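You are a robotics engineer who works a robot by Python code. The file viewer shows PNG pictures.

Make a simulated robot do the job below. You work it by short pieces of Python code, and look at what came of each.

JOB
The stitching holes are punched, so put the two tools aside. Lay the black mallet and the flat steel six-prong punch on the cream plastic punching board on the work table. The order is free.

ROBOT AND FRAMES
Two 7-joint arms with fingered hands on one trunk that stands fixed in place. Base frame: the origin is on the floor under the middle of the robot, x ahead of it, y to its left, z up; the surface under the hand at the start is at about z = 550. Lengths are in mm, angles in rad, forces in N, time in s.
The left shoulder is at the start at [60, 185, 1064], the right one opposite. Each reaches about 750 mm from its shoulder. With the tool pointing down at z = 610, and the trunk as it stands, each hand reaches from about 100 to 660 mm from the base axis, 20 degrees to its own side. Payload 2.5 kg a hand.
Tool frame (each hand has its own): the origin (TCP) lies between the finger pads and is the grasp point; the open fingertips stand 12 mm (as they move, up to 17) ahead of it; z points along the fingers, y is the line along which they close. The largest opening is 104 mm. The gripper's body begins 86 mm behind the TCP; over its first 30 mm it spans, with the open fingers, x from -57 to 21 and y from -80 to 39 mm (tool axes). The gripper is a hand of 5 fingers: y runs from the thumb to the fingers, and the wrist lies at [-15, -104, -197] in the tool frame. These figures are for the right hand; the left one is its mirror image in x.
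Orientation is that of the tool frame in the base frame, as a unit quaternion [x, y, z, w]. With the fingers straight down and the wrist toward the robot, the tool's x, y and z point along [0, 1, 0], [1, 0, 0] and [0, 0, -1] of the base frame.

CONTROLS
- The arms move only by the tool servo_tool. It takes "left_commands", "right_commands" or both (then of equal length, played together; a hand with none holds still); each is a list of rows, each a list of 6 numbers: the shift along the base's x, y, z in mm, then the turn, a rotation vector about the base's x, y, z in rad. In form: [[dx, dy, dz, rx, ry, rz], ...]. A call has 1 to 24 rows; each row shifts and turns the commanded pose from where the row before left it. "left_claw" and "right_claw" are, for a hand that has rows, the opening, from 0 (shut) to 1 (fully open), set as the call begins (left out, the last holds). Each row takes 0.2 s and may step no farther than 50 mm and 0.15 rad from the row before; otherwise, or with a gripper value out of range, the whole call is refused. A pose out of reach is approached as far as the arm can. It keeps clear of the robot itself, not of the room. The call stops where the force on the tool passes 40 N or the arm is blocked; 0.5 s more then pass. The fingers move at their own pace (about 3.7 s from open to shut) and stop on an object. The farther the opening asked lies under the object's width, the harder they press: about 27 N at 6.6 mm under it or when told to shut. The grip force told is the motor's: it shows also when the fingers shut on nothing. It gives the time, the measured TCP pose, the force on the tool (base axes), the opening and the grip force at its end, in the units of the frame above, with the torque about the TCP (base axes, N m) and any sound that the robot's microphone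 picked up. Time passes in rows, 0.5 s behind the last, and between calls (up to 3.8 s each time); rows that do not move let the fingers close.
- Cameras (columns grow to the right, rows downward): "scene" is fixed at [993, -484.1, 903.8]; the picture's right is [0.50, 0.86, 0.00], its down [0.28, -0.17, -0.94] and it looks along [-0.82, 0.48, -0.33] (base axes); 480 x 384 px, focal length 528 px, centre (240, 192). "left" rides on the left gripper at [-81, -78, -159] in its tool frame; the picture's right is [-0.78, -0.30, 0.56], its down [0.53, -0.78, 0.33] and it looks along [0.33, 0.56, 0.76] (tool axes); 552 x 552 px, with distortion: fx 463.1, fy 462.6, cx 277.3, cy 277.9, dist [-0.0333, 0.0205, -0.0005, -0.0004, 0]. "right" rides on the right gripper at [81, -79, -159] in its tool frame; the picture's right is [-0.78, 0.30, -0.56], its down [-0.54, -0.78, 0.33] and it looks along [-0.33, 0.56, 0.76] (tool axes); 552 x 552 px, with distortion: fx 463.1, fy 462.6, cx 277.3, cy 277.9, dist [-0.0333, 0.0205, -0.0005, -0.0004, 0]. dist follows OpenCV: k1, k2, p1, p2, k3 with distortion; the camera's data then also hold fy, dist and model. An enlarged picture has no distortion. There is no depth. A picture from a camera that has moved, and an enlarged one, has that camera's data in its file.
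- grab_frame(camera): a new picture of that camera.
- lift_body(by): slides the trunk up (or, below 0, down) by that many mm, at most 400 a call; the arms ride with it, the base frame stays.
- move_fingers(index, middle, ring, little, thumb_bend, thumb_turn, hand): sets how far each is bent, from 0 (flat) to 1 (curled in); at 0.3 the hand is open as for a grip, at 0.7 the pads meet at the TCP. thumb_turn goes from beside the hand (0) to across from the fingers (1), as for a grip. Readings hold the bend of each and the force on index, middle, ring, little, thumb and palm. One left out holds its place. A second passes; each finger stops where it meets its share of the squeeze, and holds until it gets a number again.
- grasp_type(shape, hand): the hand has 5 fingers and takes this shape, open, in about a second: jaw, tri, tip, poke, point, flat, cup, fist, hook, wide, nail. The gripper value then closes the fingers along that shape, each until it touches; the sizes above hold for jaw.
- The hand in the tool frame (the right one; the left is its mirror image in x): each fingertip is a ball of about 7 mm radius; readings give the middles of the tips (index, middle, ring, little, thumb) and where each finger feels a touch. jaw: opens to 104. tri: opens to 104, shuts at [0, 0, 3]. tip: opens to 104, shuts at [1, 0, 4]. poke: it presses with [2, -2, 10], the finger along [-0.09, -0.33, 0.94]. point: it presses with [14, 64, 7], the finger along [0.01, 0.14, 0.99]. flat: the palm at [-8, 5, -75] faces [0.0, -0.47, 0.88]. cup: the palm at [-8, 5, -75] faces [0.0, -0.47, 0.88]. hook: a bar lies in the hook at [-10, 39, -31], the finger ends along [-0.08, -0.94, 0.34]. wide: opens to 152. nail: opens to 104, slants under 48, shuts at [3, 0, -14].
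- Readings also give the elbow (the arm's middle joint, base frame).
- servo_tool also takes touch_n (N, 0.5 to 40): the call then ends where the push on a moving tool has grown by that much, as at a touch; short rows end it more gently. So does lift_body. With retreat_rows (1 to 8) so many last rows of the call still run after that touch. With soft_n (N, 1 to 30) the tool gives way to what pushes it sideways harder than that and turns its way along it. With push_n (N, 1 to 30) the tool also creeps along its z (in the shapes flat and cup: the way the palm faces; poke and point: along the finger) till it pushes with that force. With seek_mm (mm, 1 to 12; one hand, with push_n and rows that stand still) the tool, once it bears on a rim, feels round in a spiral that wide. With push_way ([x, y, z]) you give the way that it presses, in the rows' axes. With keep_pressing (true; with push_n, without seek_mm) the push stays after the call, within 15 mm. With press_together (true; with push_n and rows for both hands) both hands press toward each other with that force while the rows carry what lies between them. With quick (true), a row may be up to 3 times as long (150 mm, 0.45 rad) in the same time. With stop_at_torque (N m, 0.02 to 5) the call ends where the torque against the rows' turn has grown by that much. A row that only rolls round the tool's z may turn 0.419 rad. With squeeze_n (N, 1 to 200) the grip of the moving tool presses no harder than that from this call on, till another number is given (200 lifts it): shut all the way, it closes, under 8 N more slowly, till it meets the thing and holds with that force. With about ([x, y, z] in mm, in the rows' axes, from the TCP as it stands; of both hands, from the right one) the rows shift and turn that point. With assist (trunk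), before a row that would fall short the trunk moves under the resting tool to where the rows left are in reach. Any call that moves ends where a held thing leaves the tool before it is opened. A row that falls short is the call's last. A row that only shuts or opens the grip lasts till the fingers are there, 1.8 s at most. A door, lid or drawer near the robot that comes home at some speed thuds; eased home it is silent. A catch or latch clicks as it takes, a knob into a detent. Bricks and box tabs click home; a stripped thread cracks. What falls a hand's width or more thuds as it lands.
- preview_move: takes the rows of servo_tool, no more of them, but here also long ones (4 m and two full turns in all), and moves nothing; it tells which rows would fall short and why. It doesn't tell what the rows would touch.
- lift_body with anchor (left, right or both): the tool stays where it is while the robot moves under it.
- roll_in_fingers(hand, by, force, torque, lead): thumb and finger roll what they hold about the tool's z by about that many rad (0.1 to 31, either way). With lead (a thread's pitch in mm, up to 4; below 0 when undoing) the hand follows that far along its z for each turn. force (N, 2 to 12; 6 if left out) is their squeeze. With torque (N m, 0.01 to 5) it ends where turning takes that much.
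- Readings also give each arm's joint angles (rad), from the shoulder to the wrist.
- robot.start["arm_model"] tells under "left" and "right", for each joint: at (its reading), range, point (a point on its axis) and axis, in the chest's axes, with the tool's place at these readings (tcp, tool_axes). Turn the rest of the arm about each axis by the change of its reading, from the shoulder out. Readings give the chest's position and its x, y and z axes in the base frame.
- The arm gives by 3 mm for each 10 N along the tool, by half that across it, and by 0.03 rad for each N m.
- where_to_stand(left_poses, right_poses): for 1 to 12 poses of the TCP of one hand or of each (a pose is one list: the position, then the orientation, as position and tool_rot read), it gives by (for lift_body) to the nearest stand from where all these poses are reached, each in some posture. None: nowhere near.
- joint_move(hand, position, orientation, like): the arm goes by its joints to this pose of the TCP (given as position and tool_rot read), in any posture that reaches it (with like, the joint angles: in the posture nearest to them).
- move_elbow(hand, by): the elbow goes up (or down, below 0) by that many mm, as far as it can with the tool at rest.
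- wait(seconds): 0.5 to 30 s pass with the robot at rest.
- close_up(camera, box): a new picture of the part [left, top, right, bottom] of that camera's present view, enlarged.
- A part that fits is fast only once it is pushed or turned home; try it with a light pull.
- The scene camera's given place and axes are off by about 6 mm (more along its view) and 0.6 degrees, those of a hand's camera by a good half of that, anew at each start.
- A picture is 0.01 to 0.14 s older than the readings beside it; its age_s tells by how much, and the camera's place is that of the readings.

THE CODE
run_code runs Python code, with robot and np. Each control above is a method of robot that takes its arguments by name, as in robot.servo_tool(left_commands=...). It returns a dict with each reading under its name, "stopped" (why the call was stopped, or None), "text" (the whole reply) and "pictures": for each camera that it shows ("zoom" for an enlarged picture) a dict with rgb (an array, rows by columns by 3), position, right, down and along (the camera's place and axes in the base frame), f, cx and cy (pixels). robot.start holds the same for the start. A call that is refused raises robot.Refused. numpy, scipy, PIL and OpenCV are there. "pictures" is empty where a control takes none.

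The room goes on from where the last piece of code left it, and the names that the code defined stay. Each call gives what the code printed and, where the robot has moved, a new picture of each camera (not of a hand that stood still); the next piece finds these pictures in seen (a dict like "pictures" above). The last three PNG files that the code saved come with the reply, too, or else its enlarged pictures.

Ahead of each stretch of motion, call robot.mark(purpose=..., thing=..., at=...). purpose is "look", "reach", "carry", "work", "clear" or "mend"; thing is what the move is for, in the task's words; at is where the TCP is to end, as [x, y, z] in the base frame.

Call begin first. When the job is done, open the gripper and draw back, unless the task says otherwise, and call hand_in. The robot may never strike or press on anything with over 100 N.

Request:
begin()

```text
The code runs in /workdir/runs/start0.
clock: 0.0
left_position: [378.8, -33.9, 794.7]
left_tool_rot: [0.707, 0.707, 0.0, -0.001]
left_contact_force: [-0.9, -0.2, 0.1]
left_wrist_torque: [-0.03, -0.05, 0.0]
left_finger_gap: 103.7
left_grip_force: 0.0
left_shape: jaw
left_bend: [0.3, 0.3, 0.3, 0.3, 0.3, 0.97]
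left_finger forces: [0.0, 0.0, 0.1, 0.1, 0.0, 0.1]
left_fingertips: [[-6.3, 58.2, 1.9], [11.6, 59.1, 4.5], [27.9, 60.0, 0.8], [42.5, 57.1, -19.3], [-0.2, -58.8, 0.9]]
left_joint angles: [0.555, 0.035, -0.963, 2.07, -0.061, -1.988, 0.939]
left_elbow: [211.1, 178.6, 839.4]
right_position: [397.1, -348.5, 807.7]
right_tool_rot: [0.706, 0.708, -0.001, 0.0]
right_contact_force: [0.6, -0.5, -0.1]
right_wrist_torque: [0.01, -0.01, 0.0]
right_finger_gap: 103.8
right_grip_force: 0.0
right_shape: jaw
right_bend: [0.3, 0.3, 0.3, 0.3, 0.3, 0.97]
right_finger forces: [0.0, 0.0, 0.0, 0.1, 0.0, 0.0]
right_fingertips: [[5.6, 58.4, 3.1], [-11.5, 58.6, 4.4], [-28.4, 59.4, 0.0], [-42.9, 56.9, -19.2], [0.2, -59.0, 1.8]]
right_joint angles: [-0.267, 1.141, 0.319, 2.1, 0.988, -1.19, 0.38]
right_elbow: [48.9, -433.4, 955.7]
trunk travel left (down, up): [-619.0, 231.0]
chest position: [1.6, -2.0, 1063.8]
chest axes: [[1.0, -0.0002, -0.0026], [0.0002, 1.0, 0.0021], [0.0026, -0.0021, 1.0]]
at 0 s; pictures: scene, right, left
```

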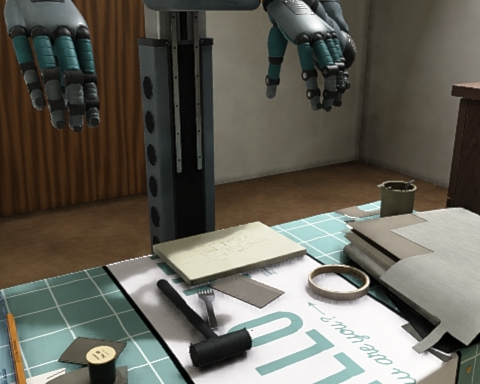

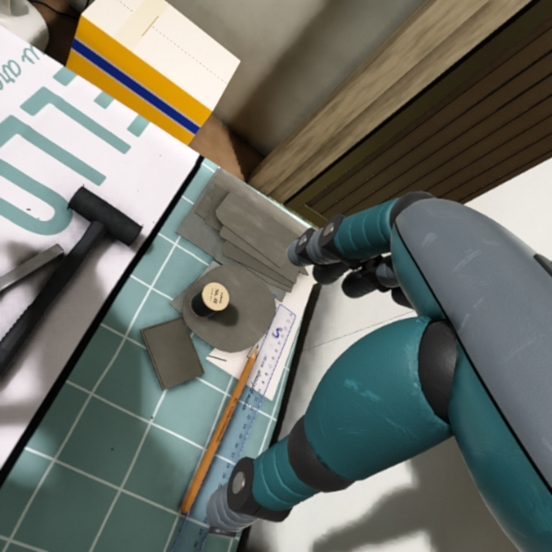

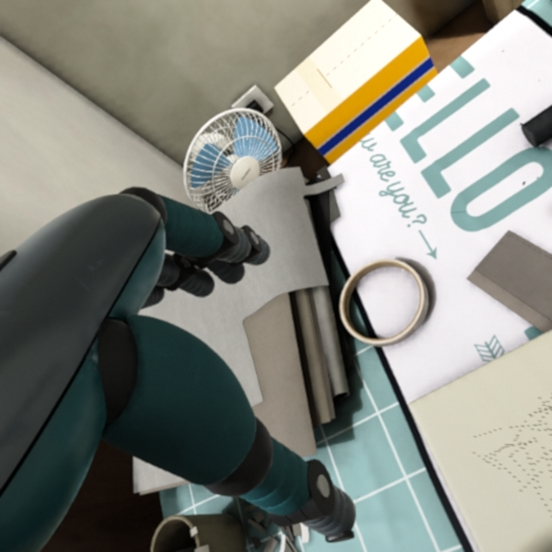

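```python
from PIL import Image
import cv2, json
S=robot.start
print(S.keys())
for k,p in S['pictures'].items():
    print(k,{a:(np.round(b,4).tolist() if not isinstance(b,str) else b) for a,b in p.items() if a!='rgb'})
z1=robot.close_up(camera='scene',box=[140,210,320,380])
z2=robot.close_up(camera='scene',box=[170,275,250,345])
z3=robot.close_up(camera='right',box=[0,170,200,390])
for i,z in enumerate([z1,z2,z3]):
    p=z['pictures']['zoom']; print({a:(np.round(b,4).tolist() if not isinstance(b,str) else b) for a,b in p.items() if a!='rgb'},p['rgb'].shape)
    Image.fromarray(p['rgb']).save(f'z{i+1}.png')
print(S['arm_model'])
```

```text
dict_keys(['stopped', 'text', 'clock', 'left_position', 'left_tool_rot', 'left_contact_force', 'left_wrist_torque', 'left_finger_gap', 'left_grip_force', 'left_shape', 'left_bend', 'left_finger forces', 'left_fingertips', 'left_joint angles', 'left_elbow', 'right_position', 'right_tool_rot', 'right_contact_force', 'right_wrist_torque', 'right_finger_gap', 'right_grip_force', 'right_shape', 'right_bend', 'right_finger forces', 'right_fingertips', 'right_joint angles', 'right_elbow', 'trunk travel left (down, up)', 'chest position', 'chest axes', 'pictures', 'arm_model'])
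scene {'position': [993.0, -484.1, 903.8], 'right': [0.5046, 0.8634, 0.0], 'down': [0.2844, -0.1662, -0.9442], 'along': [-0.8152, 0.4764, -0.3295], 'f': 527.5, 'cx': 240.0, 'cy': 192.0, 'age_s': 0.019}
right {'position': [318.1, -267.2, 966.5], 'right': [0.297, -0.7762, 0.5562], 'down': [-0.7771, -0.5349, -0.3317], 'along': [0.5549, -0.3337, -0.7621], 'f': 463.1, 'cx': 277.3, 'cy': 277.9, 'fy': 462.6, 'dist': [-0.0333, 0.0205, -0.0005, -0.0004, 0.0], 'model': 'radial', 'age_s': 0.024}
left {'position': [302.7, -115.9, 953.8], 'right': [-0.2968, -0.7759, -0.5567], 'down': [-0.7772, 0.5349, -0.3312], 'along': [0.5549, 0.3343, -0.7618], 'f': 463.1, 'cx': 277.3, 'cy': 277.9, 'fy': 462.6, 'dist': [-0.0333, 0.0205, -0.0005, -0.0004, 0.0], 'model': 'radial', 'age_s': 0.039}
{'position': [993.0, -484.1, 903.8], 'right': [0.5046, 0.8634, 0.0], 'down': [0.2844, -0.1662, -0.9442], 'along': [-0.8152, 0.4764, -0.3295], 'f': 1191.6, 'cx': 262.6, 'cy': -40.7, 'age_s': 0.019} (384, 480, 3)
{'position': [993.0, -484.1, 903.8], 'right': [0.5046, 0.8634, 0.0], 'down': [0.2844, -0.1662, -0.9442], 'along': [-0.8152, 0.4764, -0.3295], 'f': 2893.8, 'cx': 404.6, 'cy': -455.3, 'age_s': 0.019} (384, 480, 3)
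{'position': [318.1, -267.2, 966.5], 'right': [0.297, -0.7762, 0.5562], 'down': [-0.7771, -0.5349, -0.3317], 'along': [0.5549, -0.3337, -0.7621], 'f': 1149.4, 'cx': 699.9, 'cy': 270.3, 'age_s': 0.024} (552, 552, 3)
{'left': {'at': [0.55467, 0.03526, -0.96412, 2.06996, -0.06091, -1.98741, 0.93934], 'range': [[-1.15192, 2.96706], [-0.40143, 2.56563], [-2.56563, 2.56563], [0.03491, 2.51327], [-2.86234, 2.86234], [-2.00713, 2.00713], [-3.00197, 3.00197]], 'point': [[57.3, 127.0, -0.1], [57.3, 187.2, -0.3], [100.1, 189.9, -69.0], [210.0, 179.8, -223.7], [239.1, 112.5, -182.9], [271.3, -15.2, -70.0], [304.5, -15.3, -113.8]], 'axis': [[0.0, -1.0, 0.0021], [0.8487, 0.0011, 0.5289], [-0.5285, -0.0336, 0.8482], [-0.6866, -0.5708, -0.4504], [-0.1853, 0.7364, -0.6507], [-0.6425, -0.5918, -0.4867], [-0.6049, 0.0019, 0.7963]], 'slides': [False, False, False, False, False, False, False], 'tcp': [376.5, -30.7, -266.8], 'tool_axes': [[-0.0003, 1.0, -0.0026], [1.0, 0.0003, 0.0039], [0.0039, -0.0026, -1.0]]}, 'right': {'at': [-0.26738, 1.14197, 0.31887, 2.09998, 0.98716, -1.19101, 0.38101], 'range': [[-1.15192, 2.96706], [-0.40143, 2.56563], [-2.56563, 2.56563], [0.03491, 2.51327], [-2.86234, 2.86234], [-2.00713, 2.00713], [-3.00197, 3.00197]], 'point': [[57.3, -122.6, 0.4], [57.3, -182.8, 0.5], [48.4, -256.5, -31.9], [47.7, -431.2, -106.8], [130.1, -419.9, -95.1], [288.0, -359.7, -56.1], [321.3, -359.9, -99.9]], 'axis': [[0.0, -1.0, 0.0021], [-0.9652, 0.0005, 0.2617], [-0.1088, -0.9103, -0.3994], [-0.0766, -0.3929, 0.9164], [0.9105, 0.3471, 0.2249], [0.297, -0.9271, 0.2286], [0.6049, -0.0026, -0.7963]], 'slides': [False, False, False, False, False, False, False], 'tcp': [393.2, -345.4, -253.0], 'tool_axes': [[-0.0009, 1.0, -0.0039], [1.0, 0.0009, 0.0039], [0.0039, -0.0039, -1.0]]}}
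at 0 s; pictures: z1.png, z2.png, z3.png
```

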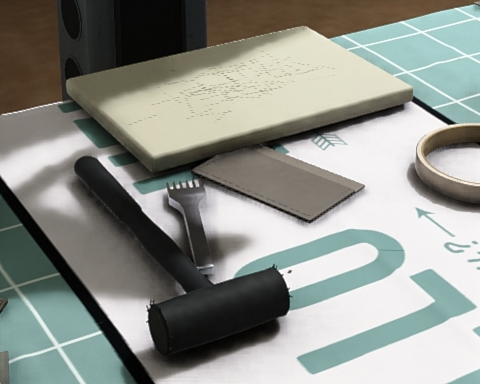

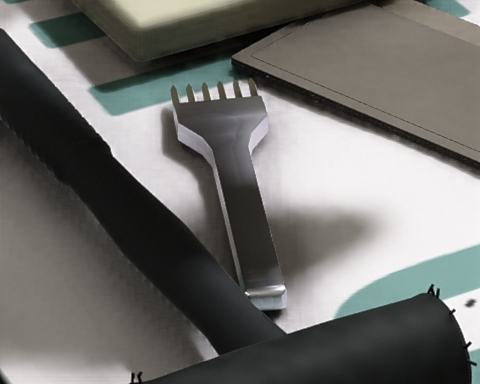

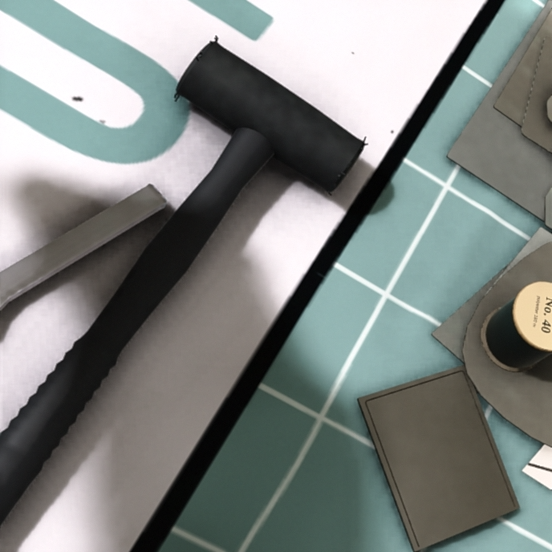

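```python
def cam(p):
    return np.array(p['position'],float),np.array([p['right'],p['down'],p['along']],float)
def proj(p,P):
    o,R=cam(p); P=np.asarray(P,float); q=(P-o)@R.T
    x=q[...,0]/q[...,2]; y=q[...,1]/q[...,2]
    if 'dist' in p and p['dist'] is not None:
        k1,k2,p1,p2,k3=p['dist']; r2=x*x+y*y; s=1+k1*r2+k2*r2*r2+k3*r2**3
        x,y=x*s+2*p1*x*y+p2*(r2+2*x*x), y*s+p1*(r2+2*y*y)+2*p2*x*y
    return np.stack([x*p['f']+p['cx'],y*p.get('fy',p['f'])+p['cy']],-1)
def ray(p,uv):
    o,R=cam(p)
    K=np.array([[p['f'],0,p['cx']],[0,p.get('fy',p['f']),p['cy']],[0,0,1]])
    xy=cv2.undistortPoints(np.array([[uv]],float),K,np.array(p.get('dist',[0]*5),float))[0,0]
    d=np.array([xy[0],xy[1],1])@R
    return o,d/np.linalg.norm(d)
def onz(p,uv,z):
    o,d=ray(p,uv); return o+d*(z-o[2])/d[2]
def tri(*obs):
    A=np.zeros((3,3));b=np.zeros(3);rs=[ray(p,uv) for p,uv in obs]
    for o,d in rs:
        M=np.eye(3)-np.outer(d,d);A+=M;b+=M@o
    X=np.linalg.solve(A,b)
    return np.round(X,1),[round(float(np.linalg.norm(np.cross(X-o,d))),1) for o,d in rs]
def ortho(p,z,x0,x1,y0,y1,s=2,grid=50):
    # up = +x , left = +y
    xs=x1-np.arange(int((x1-x0)*s))/s; ys=y1-np.arange(int((y1-y0)*s))/s
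    X,Y=np.meshgrid(xs,ys,indexing='ij'); uv=proj(p,np.stack([X,Y,np.full_like(X,z)],-1)).astype(np.float32)
    im=cv2.remap(np.ascontiguousarray(p['rgb']),uv[...,0]-0.5,uv[...,1]-0.5,cv2.INTER_CUBIC)
    if grid:
      for x in range(int(np.ceil(x0/grid)*grid),int(x1),grid):
        r=int((x1-x)*s); im[r,:]=(im[r,:]*0.5+np.array([127,0,0])).astype(np.uint8); cv2.putText(im,str(x),(2,r-2),0,0.4,(255,0,0),1)
      for y in range(int(np.ceil(y0/grid)*grid),int(y1),grid):
        c=min(int((y1-y)*s),im.shape[1]-1); im[:,c]=(im[:,c]*0.5+np.array([127,0,0])).astype(np.uint8); cv2.putText(im,str(y),(c+2,12),0,0.4,(255,0,0),1)
    return im
P0=S['pictures']
zs=robot.close_up(camera='scene',box=[130,205,350,381])['pictures']['zoom']
for n,p in [('s',zs),('r',P0['right']),('l',P0['left'])]:
    Image.fromarray(ortho(p,552,150,650,-400,100,s=1.8)).save(f'o_{n}.png')
```

```text
Traceback (most recent call last):
  File "code2", line 39, in <module>
    Image.fromarray(ortho(p,552,150,650,-400,100,s=1.8)).save(f'o_{n}.png')
                    ~~~~~^^^^^^^^^^^^^^^^^^^^^^^^^^^^^^
  File "code2", line 32, in ortho
    r=int((x1-x)*s); im[r,:]=(im[r,:]*0.5+np.array([127,0,0])).astype(np.uint8); cv2.putText(im,str(x),(2,r-2),0,0.4,(255,0,0),1)
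                              ~~^^^^^
IndexError: index 900 is out of bounds for axis 0 with size 900
at 0 s; pictures: 005_zoom.png
```

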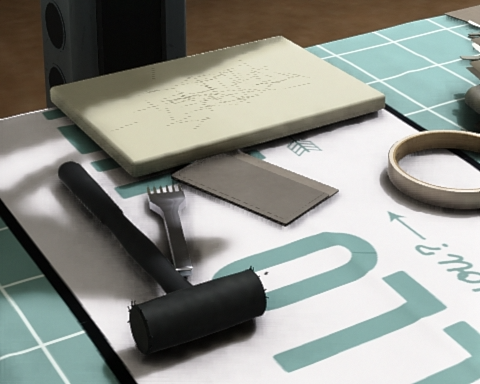

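```python
def ortho(p,z,x0,x1,y0,y1,s=2,grid=50):
    xs=x1-np.arange(int((x1-x0)*s))/s; ys=y1-np.arange(int((y1-y0)*s))/s
    X,Y=np.meshgrid(xs,ys,indexing='ij'); uv=proj(p,np.stack([X,Y,np.full_like(X,z)],-1)).astype(np.float32)
    im=cv2.remap(np.ascontiguousarray(p['rgb']),uv[...,0]-0.5,uv[...,1]-0.5,cv2.INTER_CUBIC)
    if grid:
      for x in range(int(np.ceil(x0/grid)*grid),int(x1),grid):
        r=min(int((x1-x)*s),im.shape[0]-1); im[r,:]=(im[r,:]*0.5+np.array([127,0,0])).astype(np.uint8); cv2.putText(im,str(x),(2,r-2),0,0.4,(255,0,0),1)
      for y in range(int(np.ceil(y0/grid)*grid),int(y1),grid):
        c=min(int((y1-y)*s),im.shape[1]-1); im[:,c]=(im[:,c]*0.5+np.array([127,0,0])).astype(np.uint8); cv2.putText(im,str(y),(c+2,12),0,0.4,(255,0,0),1)
    return im
for n,p in [('s',zs),('r',P0['right']),('l',P0['left'])]:
    Image.fromarray(ortho(p,552,150,650,-400,100,s=1.8)).save(f'o_{n}.png')
```

```text
at 0 s; pictures: o_s.png, o_r.png, o_l.png
```

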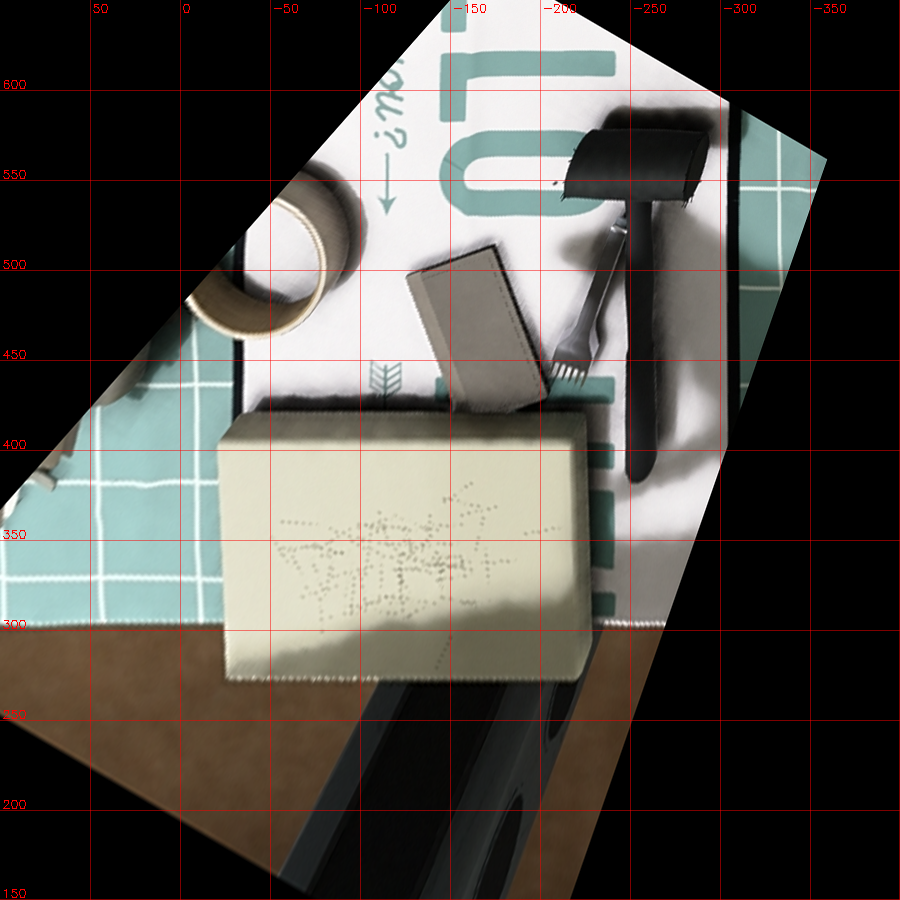

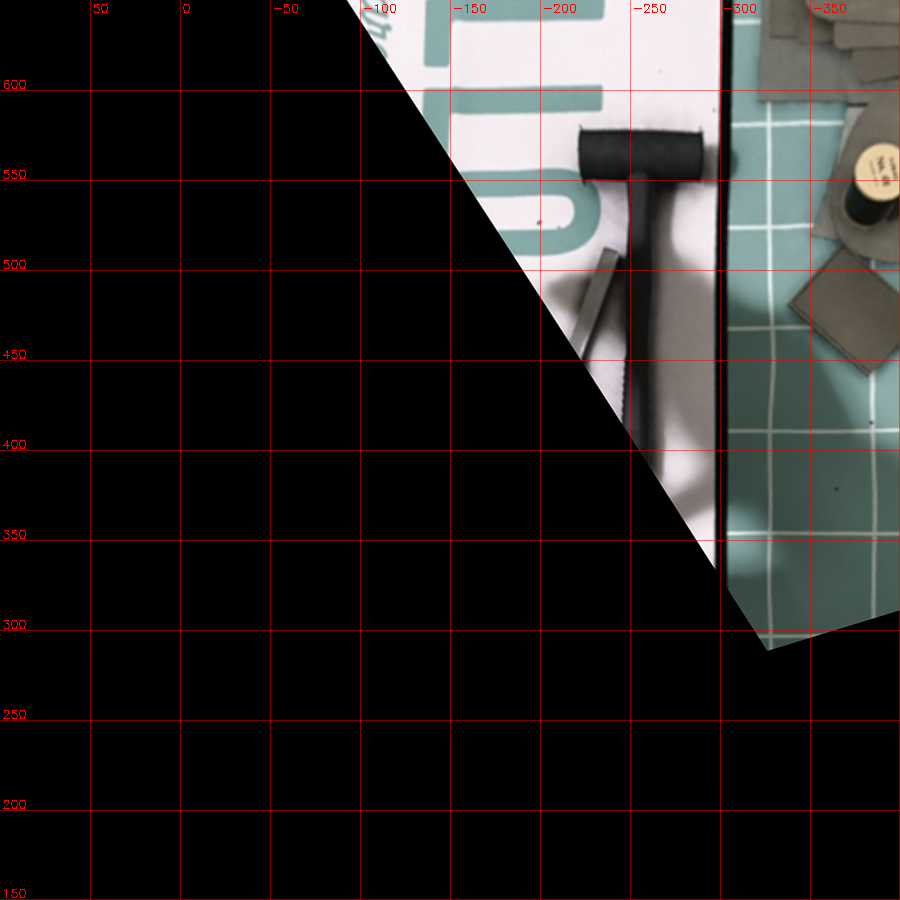

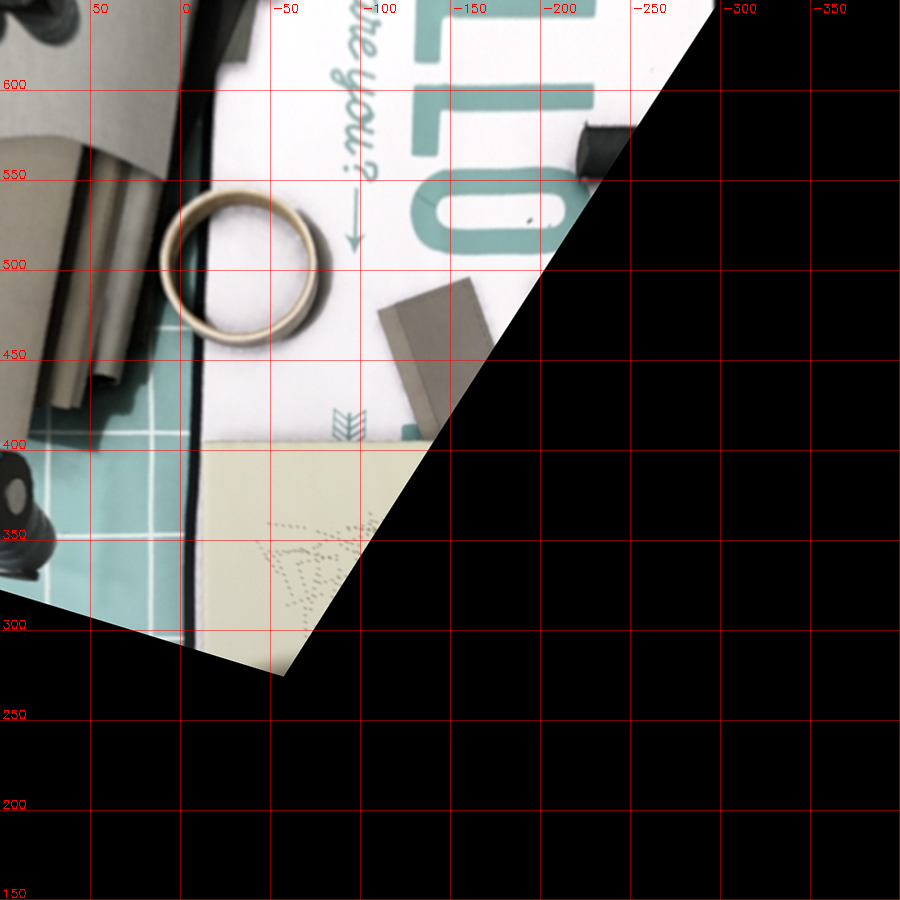

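```python
zs2=robot.close_up(camera='scene',box=[145,262,295,382])['pictures']['zoom']
zr=robot.close_up(camera='right',box=[0,130,260,390])['pictures']['zoom']
zl=robot.close_up(camera='left',box=[292,90,552,370])['pictures']['zoom']
for n,p in [('s',zs2),('r',zr),('l',zl)]:
    Image.fromarray(ortho(p,540,350,630,-330,-80,s=3.2)).save(f'o_{n}.png')
```

```text
at 0 s; pictures: o_s.png, o_r.png, o_l.png
```

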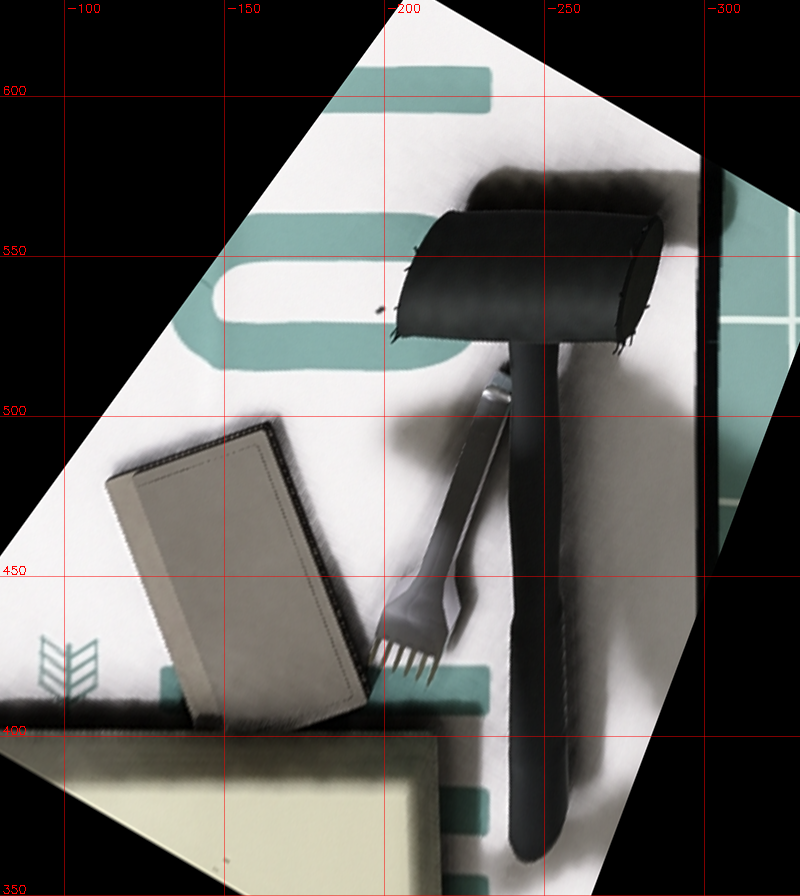

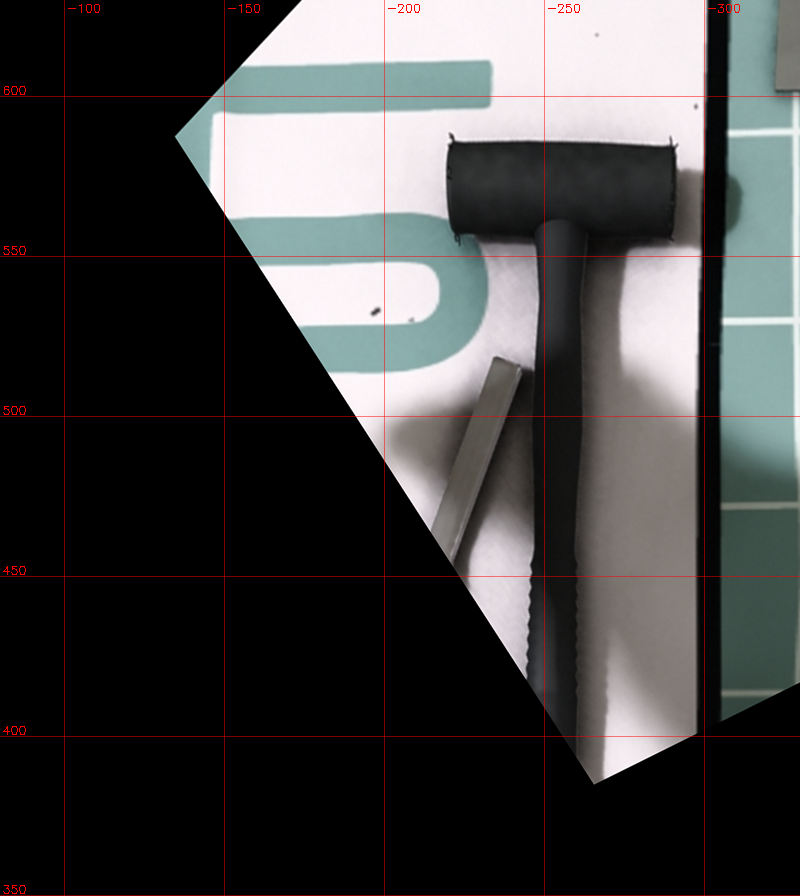

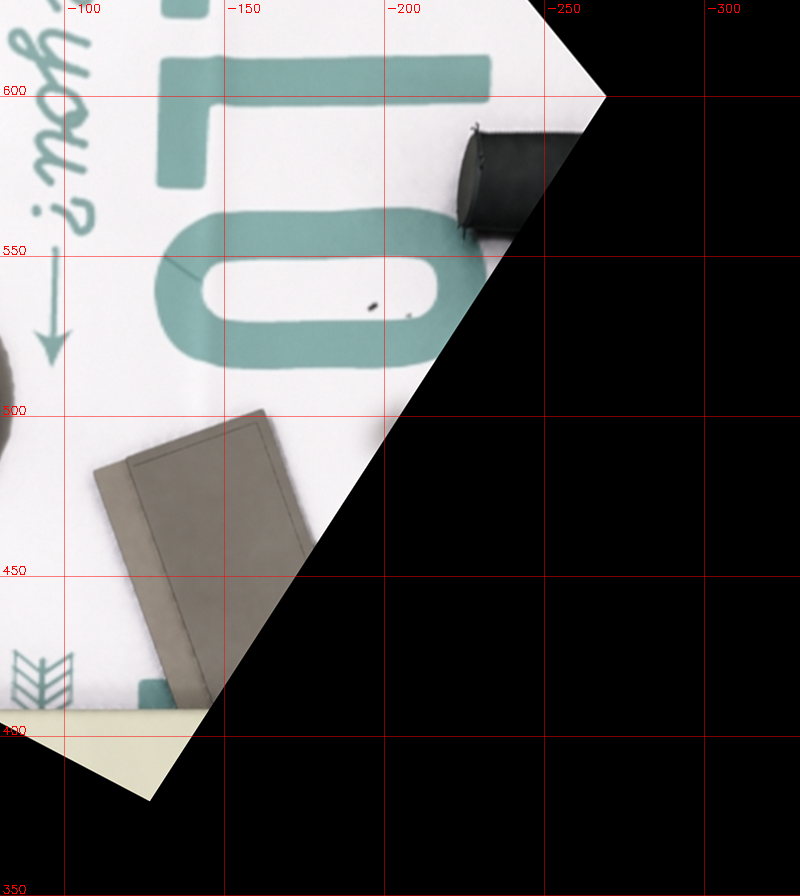

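```python
from scipy.spatial.transform import Rotation as Rot
zb=robot.close_up(camera='scene',box=[145,190,315,326])['pictures']['zoom']
zlb=robot.close_up(camera='left',box=[330,310,552,552])['pictures']['zoom']
Image.fromarray(ortho(zb,553,240,460,-280,20,s=3)).save('o_s.png')
Image.fromarray(ortho(zlb,553,240,460,-280,20,s=3)).save('o_l.png')
zh=robot.close_up(camera='scene',box=[240,0,390,120])['pictures']['zoom']
Image.fromarray(zh['rgb']).resize((960,768),Image.LANCZOS).save('h.png')
R0=Rot.from_matrix(np.array([[0,1,0],[1,0,0],[0,0,-1]]).T)
def Ry(deg): return Rot.from_euler('z',deg,degrees=True)*R0
def pose(p,R): return [float(v) for v in p]+[float(v) for v in R.as_quat()]
for ps in [pose([462,-220,535],Ry(71)),pose([510,-254,553],Ry(90)),pose([330,-150,565],Ry(0)),pose([380,-90,548],Ry(0)),pose([380,-90,548],Ry(20)),pose([300,-90,548],Ry(10))]:
    print(np.round(ps,2),robot.where_to_stand(right_poses=[ps])['text'])
```

```text
[ 4.62e+02 -2.20e+02  5.35e+02  1.70e-01  9.90e-01  0.00e+00  0.00e+00] by: -300.0
[ 510. -254.  553.    0.    1.    0.    0.] by: -300.0
[ 330.   -150.    565.      0.71    0.71    0.      0.  ] by: 0.0
[380.   -90.   548.     0.71   0.71   0.     0.  ] by: 0.0
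[380.   -90.   548.     0.57   0.82   0.     0.  ] by: 0.0
[300.   -90.   548.     0.64   0.77   0.     0.  ] by: 0.0
at 0 s; pictures: scene, o_s.png, o_l.png, h.png
```

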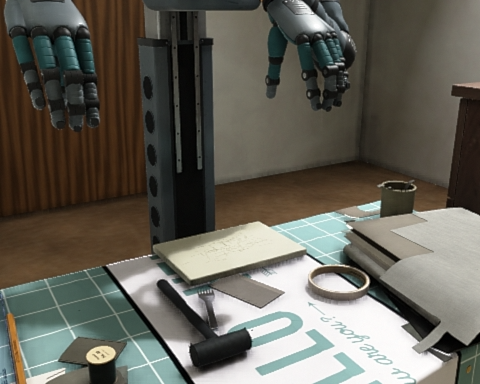

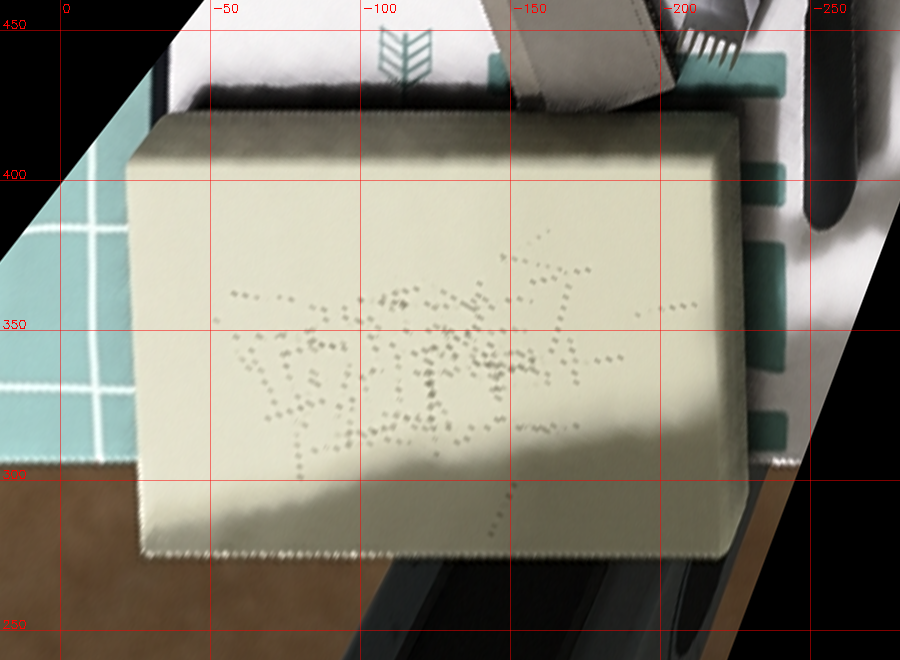

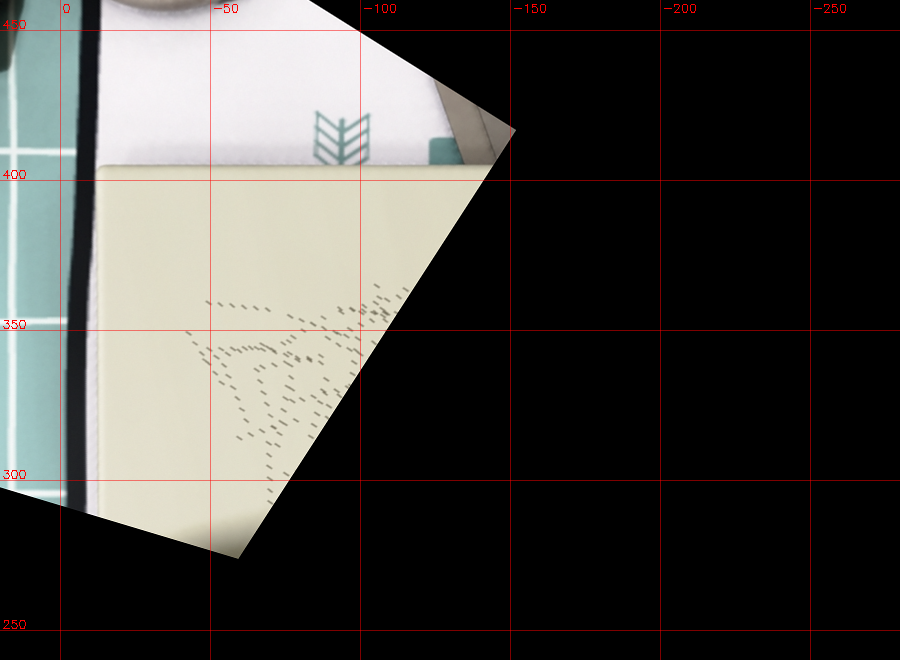

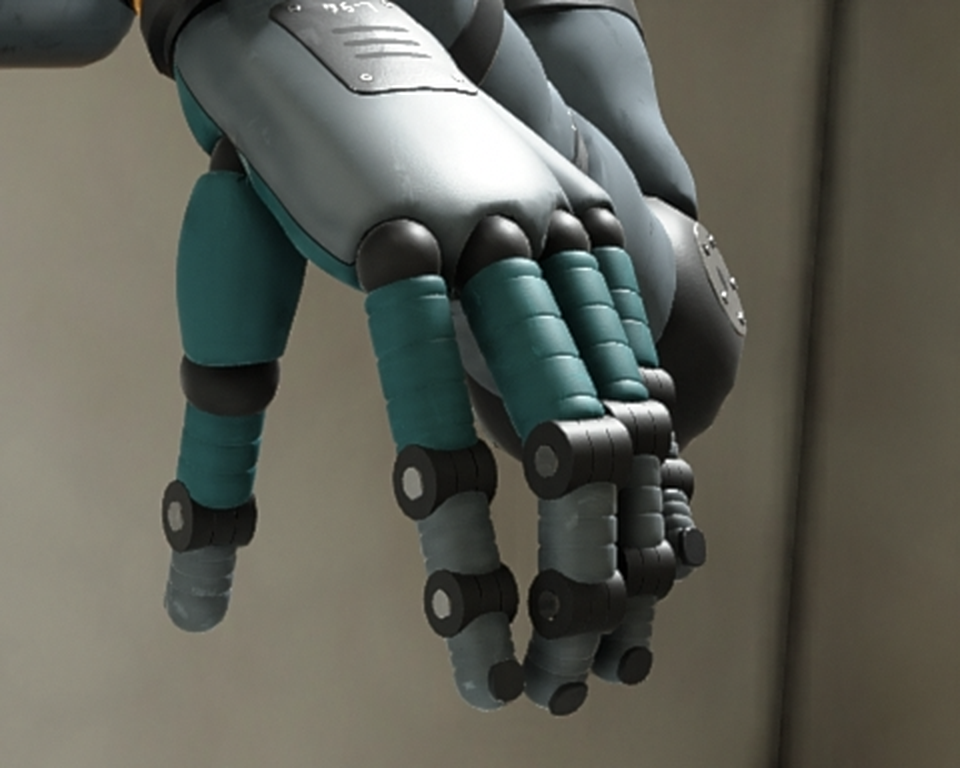

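```python
def path_rows(p0,Ra,p1,Rb,n=None,step=40,astep=0.13):
    p0=np.array(p0,float);p1=np.array(p1,float)
    rv=(Rb*Ra.inv()).as_rotvec()
    if n is None: n=max(1,int(np.ceil(np.linalg.norm(p1-p0)/step)),int(np.ceil(np.linalg.norm(rv)/astep)))
    return [[float(v) for v in np.r_[(p1-p0)/n,rv/n]] for _ in range(n)]
pr=np.array(S['right_position']);Rr=Rot.from_quat(S['right_tool_rot'])
pl=np.array(S['left_position']);Rl=Rot.from_quat(S['left_tool_rot'])
for p,yaw in [([462,-220,535],71),([510,-254,553],90),([462,-220,535],-109),([510,-254,553],-90)]:
    print('R',p,yaw,robot.preview_move(right_commands=path_rows(pr,Rr,p,Ry(yaw)))['text'],'|',robot.where_to_stand(right_poses=[pose(p,Ry(yaw))])['text'])
for p,yaw in [([462,-220,535],-109),([510,-254,553],-90)]:
    print('L',p,yaw,robot.preview_move(left_commands=path_rows(pl,Rl,p,Ry(yaw)))['text'],'|',robot.where_to_stand(left_poses=[pose(p,Ry(yaw))])['text'])
```

```text
R [462, -220, 535] 71 every row is in reach
right fingertips at the last pose, as now bent (base frame): [[475.0, -163.0, 532.0], [491.0, -168.0, 531.0], [507.0, -173.0, 535.0], [521.0, -180.0, 554.0], [442.0, -276.0, 533.0]] | by: -300.0
R [510, -254, 553] 90 right hand would fall short: row 11, 12, 13 (row 11: the arm is stretched; short by 9.0 mm and 0.052 rad; the last pose is in reach with the trunk moved by -150.0 mm; with assist the robot looks for a place from which the rows are in reach)
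right fingertips at the last pose, as now bent (base frame): [[503.0, -195.0, 551.0], [520.0, -194.0, 550.0], [537.0, -194.0, 553.0], [552.0, -196.0, 572.0], [509.0, -312.0, 551.0]] | by: -300.0
R [462, -220, 535] -109 right hand would fall short: row 15 (row 15: the arm is stretched; short by 10.0 mm and 0.07 rad; the last pose is in reach with the trunk moved by -100.0 mm; with assist the robot looks for a place from which the rows are in reach)
right fingertips at the last pose, as now bent (base frame): [[447.0, -276.0, 532.0], [431.0, -271.0, 531.0], [415.0, -265.0, 535.0], [401.0, -259.0, 554.0], [480.0, -163.0, 533.0]] | by: -300.0
R [510, -254, 553] -90 right hand would fall short: row 13 (row 13: the arm is stretched; short by 9.0 mm and 0.052 rad; the last pose is in reach with the trunk moved by -100.0 mm; with assist the robot looks for a place from which the rows are in reach)
right fingertips at the last pose, as now bent (base frame): [[515.0, -311.0, 551.0], [498.0, -312.0, 550.0], [481.0, -312.0, 553.0], [466.0, -310.0, 572.0], [510.0, -194.0, 551.0]] | by: -300.0
L [462, -220, 535] -109 left hand would fall short: row 12, 13, 14, 15 (row 12: the arm is stretched; short by 22.0 mm and 0.122 rad; no clear posture reaches the last pose from here; with assist the robot looks for a place from which the rows are in reach)
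left fingertips at the last pose, as now bent (base frame): [[438.0, -272.0, 533.0], [453.0, -278.0, 532.0], [469.0, -285.0, 536.0], [484.0, -287.0, 555.0], [481.0, -163.0, 534.0]] | by: None
L [510, -254, 553] -90 left hand would fall short: row 9, 10, 11, 12, 13 (row 9: the arm would meet the robot's body; short by 5.0 mm and 0.017 rad; no clear posture reaches the last pose from here; with assist the robot looks for a place from which the rows are in reach)
left fingertips at the last pose, as now bent (base frame): [[505.0, -311.0, 551.0], [522.0, -312.0, 550.0], [539.0, -313.0, 554.0], [554.0, -310.0, 573.0], [511.0, -194.0, 552.0]] | by: None
at 0 s; pictures: scene
```

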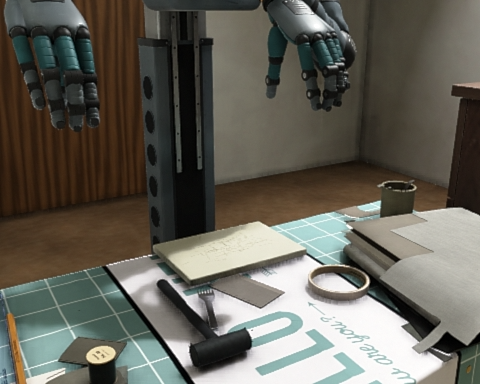

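```python
print('cup base',onz(P0['scene'],(397,214),540))
cb=onz(P0['scene'],(397,214),540)
for z in (580,600,620): print(z,proj(P0['scene'],[cb[0],cb[1],z]))
rr=path_rows(pr,Rr,[460,-219,725],Ry(71.2),n=12)
for tl in ([379,150,830],[360,130,830]):
    ll=path_rows(pl,Rl,tl,Rl,n=12)
    print(robot.preview_move(left_commands=ll,right_commands=rr)['text'])
```

```text
cup base [348.83853936 232.34034799 540.        ]
580 [399.11368388 193.87558581]
600 [400.19854837 183.5821635 ]
620 [401.298308   173.14741294]
every row is in reach
left fingertips at the last pose, as now bent (base frame): [[438.0, 145.0, 827.0], [439.0, 162.0, 826.0], [440.0, 179.0, 830.0], [437.0, 194.0, 849.0], [321.0, 150.0, 828.0]]
right fingertips at the last pose, as now bent (base frame): [[472.0, -162.0, 722.0], [488.0, -166.0, 721.0], [504.0, -172.0, 725.0], [518.0, -178.0, 744.0], [440.0, -274.0, 723.0]]
every row is in reach
left fingertips at the last pose, as now bent (base frame): [[419.0, 125.0, 827.0], [419.0, 142.0, 826.0], [420.0, 159.0, 830.0], [417.0, 174.0, 849.0], [301.0, 131.0, 828.0]]
right fingertips at the last pose, as now bent (base frame): [[472.0, -162.0, 722.0], [488.0, -166.0, 721.0], [504.0, -172.0, 725.0], [518.0, -178.0, 744.0], [440.0, -274.0, 723.0]]
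at 0 s; pictures: scene
```

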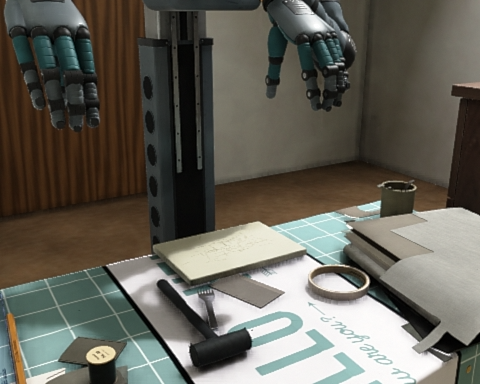

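```python
def show(r,h='right'):
    print('stopped:',r['stopped'],'t',r['clock'])
    for k in ['position','tool_rot','contact_force','wrist_torque','finger_gap','grip_force','bend','finger forces','fingertips','joint angles','elbow']:
        if f'{h}_{k}' in r: print(' ',k,r[f'{h}_{k}'])
    print('  tips base',np.round(tips(r,h),1).tolist())
def tips(r,h='right'):
    return np.array(r[f'{h}_position'])+Rot.from_quat(r[f'{h}_tool_rot']).apply(np.array(r[f'{h}_fingertips']))
robot.mark(purpose='reach',thing='flat steel six-prong punch',at=[460,-219,605])
r=robot.grasp_type(shape='nail',hand='right')
rr=path_rows(pr,Rr,[460,-219,725],Ry(71.2),n=12)
ll=path_rows(pl,Rl,[379,140,830],Rl,n=12)
r1=robot.servo_tool(left_commands=ll,right_commands=rr,right_claw=19/104)
show(r1)
if r1['stopped'] is None:
    r=robot.lift_body(by=-120)
    print(r['text']); show(r)
```

```text
stopped: None t 3.8
  position [458.0, -218.2, 723.0]
  tool_rot [0.163, 0.987, 0.0, -0.002]
  contact_force [-0.5, 0.3, 0.6]
  wrist_torque [-0.02, 0.03, 0.0]
  finger_gap 19.5
  grip_force 0.0
  bend [0.72, 0.93, 0.95, 0.96, 0.5, 1.0]
  finger forces [0.0, 0.0, 0.0, 0.1, 0.0, 0.1]
  fingertips [[2.9, 16.7, -14.2], [-9.2, -3.8, -46.9], [-25.4, -7.7, -54.9], [-37.4, -8.5, -61.1], [2.8, -16.9, -15.0]]
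  joint angles [0.579, 0.759, -0.483, 1.41, 1.431, -1.349, -1.045]
  elbow [186.7, -365.3, 905.2]
  tips base [[460.7, -201.5, 737.2], [465.7, -224.8, 769.9], [479.8, -233.7, 777.8], [490.9, -238.3, 784.0], [450.0, -233.3, 738.0]]
clock: 5.8
left_position: [380.2, 141.1, 709.8]
left_tool_rot: [0.707, 0.707, 0.0, -0.001]
left_contact_force: [0.1, -0.9, 0.0]
left_wrist_torque: [-0.03, 0.03, -0.01]
left_finger_gap: 103.7
left_grip_force: 0.0
left_shape: jaw
left_bend: [0.3, 0.3, 0.3, 0.3, 0.3, 0.97]
left_finger forces: [0.0, 0.0, 0.1, 0.0, 0.0, 0.0]
left_fingertips: [[-6.3, 58.2, 1.9], [11.6, 59.1, 4.5], [27.9, 60.0, 0.8], [42.5, 57.1, -19.3], [-0.2, -58.8, 0.9]]
left_joint angles: [0.442, 0.571, -0.475, 2.44, 0.414, -1.936, 0.785]
left_elbow: [174.7, 320.8, 741.8]
right_position: [458.2, -219.2, 605.0]
right_tool_rot: [0.166, 0.986, 0.001, -0.002]
right_contact_force: [-0.4, 0.3, -0.8]
right_wrist_torque: [0.0, -0.01, 0.03]
right_finger_gap: 19.5
right_grip_force: 0.1
right_shape: nail
right_bend: [0.72, 0.93, 0.95, 0.96, 0.5, 1.0]
right_finger forces: [0.1, 0.1, 0.1, 0.0, 0.0, 0.0]
right_fingertips: [[2.9, 16.7, -14.2], [-9.2, -3.8, -46.9], [-25.4, -7.7, -54.9], [-37.4, -8.5, -61.1], [2.8, -16.9, -15.0]]
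right_joint angles: [0.583, 0.763, -0.485, 1.414, 1.433, -1.347, -1.038]
right_elbow: [186.7, -367.7, 784.3]
trunk travel left (down, up): [-499.0, 351.0]
chest position: [4.2, -0.8, 943.8]
chest axes: [[1.0, 0.0, -0.0031], [0.0, 1.0, 0.0006], [0.0031, -0.0006, 1.0]]
stopped: None t 5.8
  position [458.2, -219.2, 605.0]
  tool_rot [0.166, 0.986, 0.001, -0.002]
  contact_force [-0.4, 0.3, -0.8]
  wrist_torque [0.0, -0.01, 0.03]
  finger_gap 19.5
  grip_force 0.1
  bend [0.72, 0.93, 0.95, 0.96, 0.5, 1.0]
  finger forces [0.1, 0.1, 0.1, 0.0, 0.0, 0.0]
  fingertips [[2.9, 16.7, -14.2], [-9.2, -3.8, -46.9], [-25.4, -7.7, -54.9], [-37.4, -8.5, -61.1], [2.8, -16.9, -15.0]]
  joint angles [0.583, 0.763, -0.485, 1.414, 1.433, -1.347, -1.038]
  elbow [186.7, -367.7, 784.3]
  tips base [[461.0, -202.5, 619.2], [465.8, -225.9, 651.9], [479.9, -234.9, 659.8], [491.0, -239.6, 665.9], [450.1, -234.3, 620.0]]
at 6 s; pictures: scene, right, left
```

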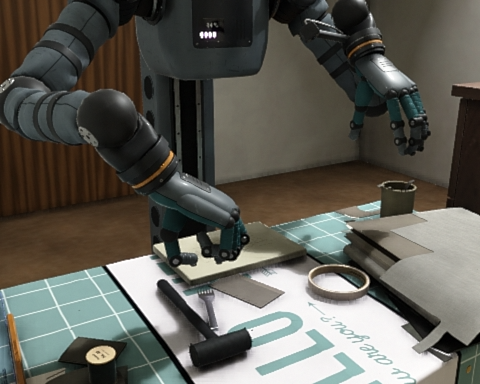

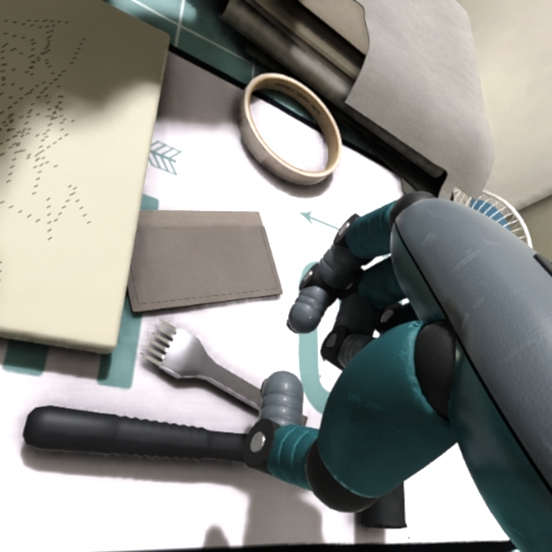

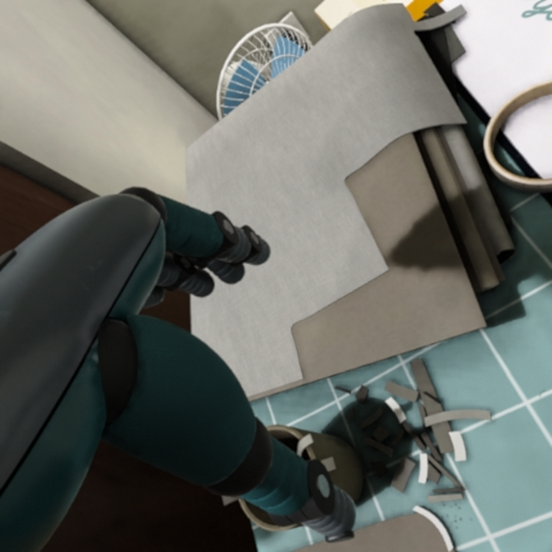

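```python
rA=r; PA=dict(seen)
z=robot.close_up(camera='scene',box=[150,205,260,293])['pictures']['zoom']
im=np.array(Image.fromarray(z['rgb']).resize((960,768),Image.LANCZOS))
for t in tips(rA):
    u=proj(z,t)*2; cv2.circle(im,(int(u[0]),int(u[1])),3,(255,0,0),-1)
Image.fromarray(im).save('a.png'); zA_s=z
z=robot.close_up(camera='right',box=[120,260,370,510])['pictures']['zoom']; zA_r=z
im=np.array(Image.fromarray(z['rgb']).resize((1104,1104),Image.LANCZOS))
for t in tips(rA):
    u=proj(z,t)*2; cv2.circle(im,(int(u[0]),int(u[1])),3,(255,0,0),-1)
Image.fromarray(im).save('b.png')
Image.fromarray(ortho(PA['right'],540,350,630,-330,-80,s=3.2)).save('c.png')
```

```text
at 6 s; pictures: a.png, b.png, c.png
```

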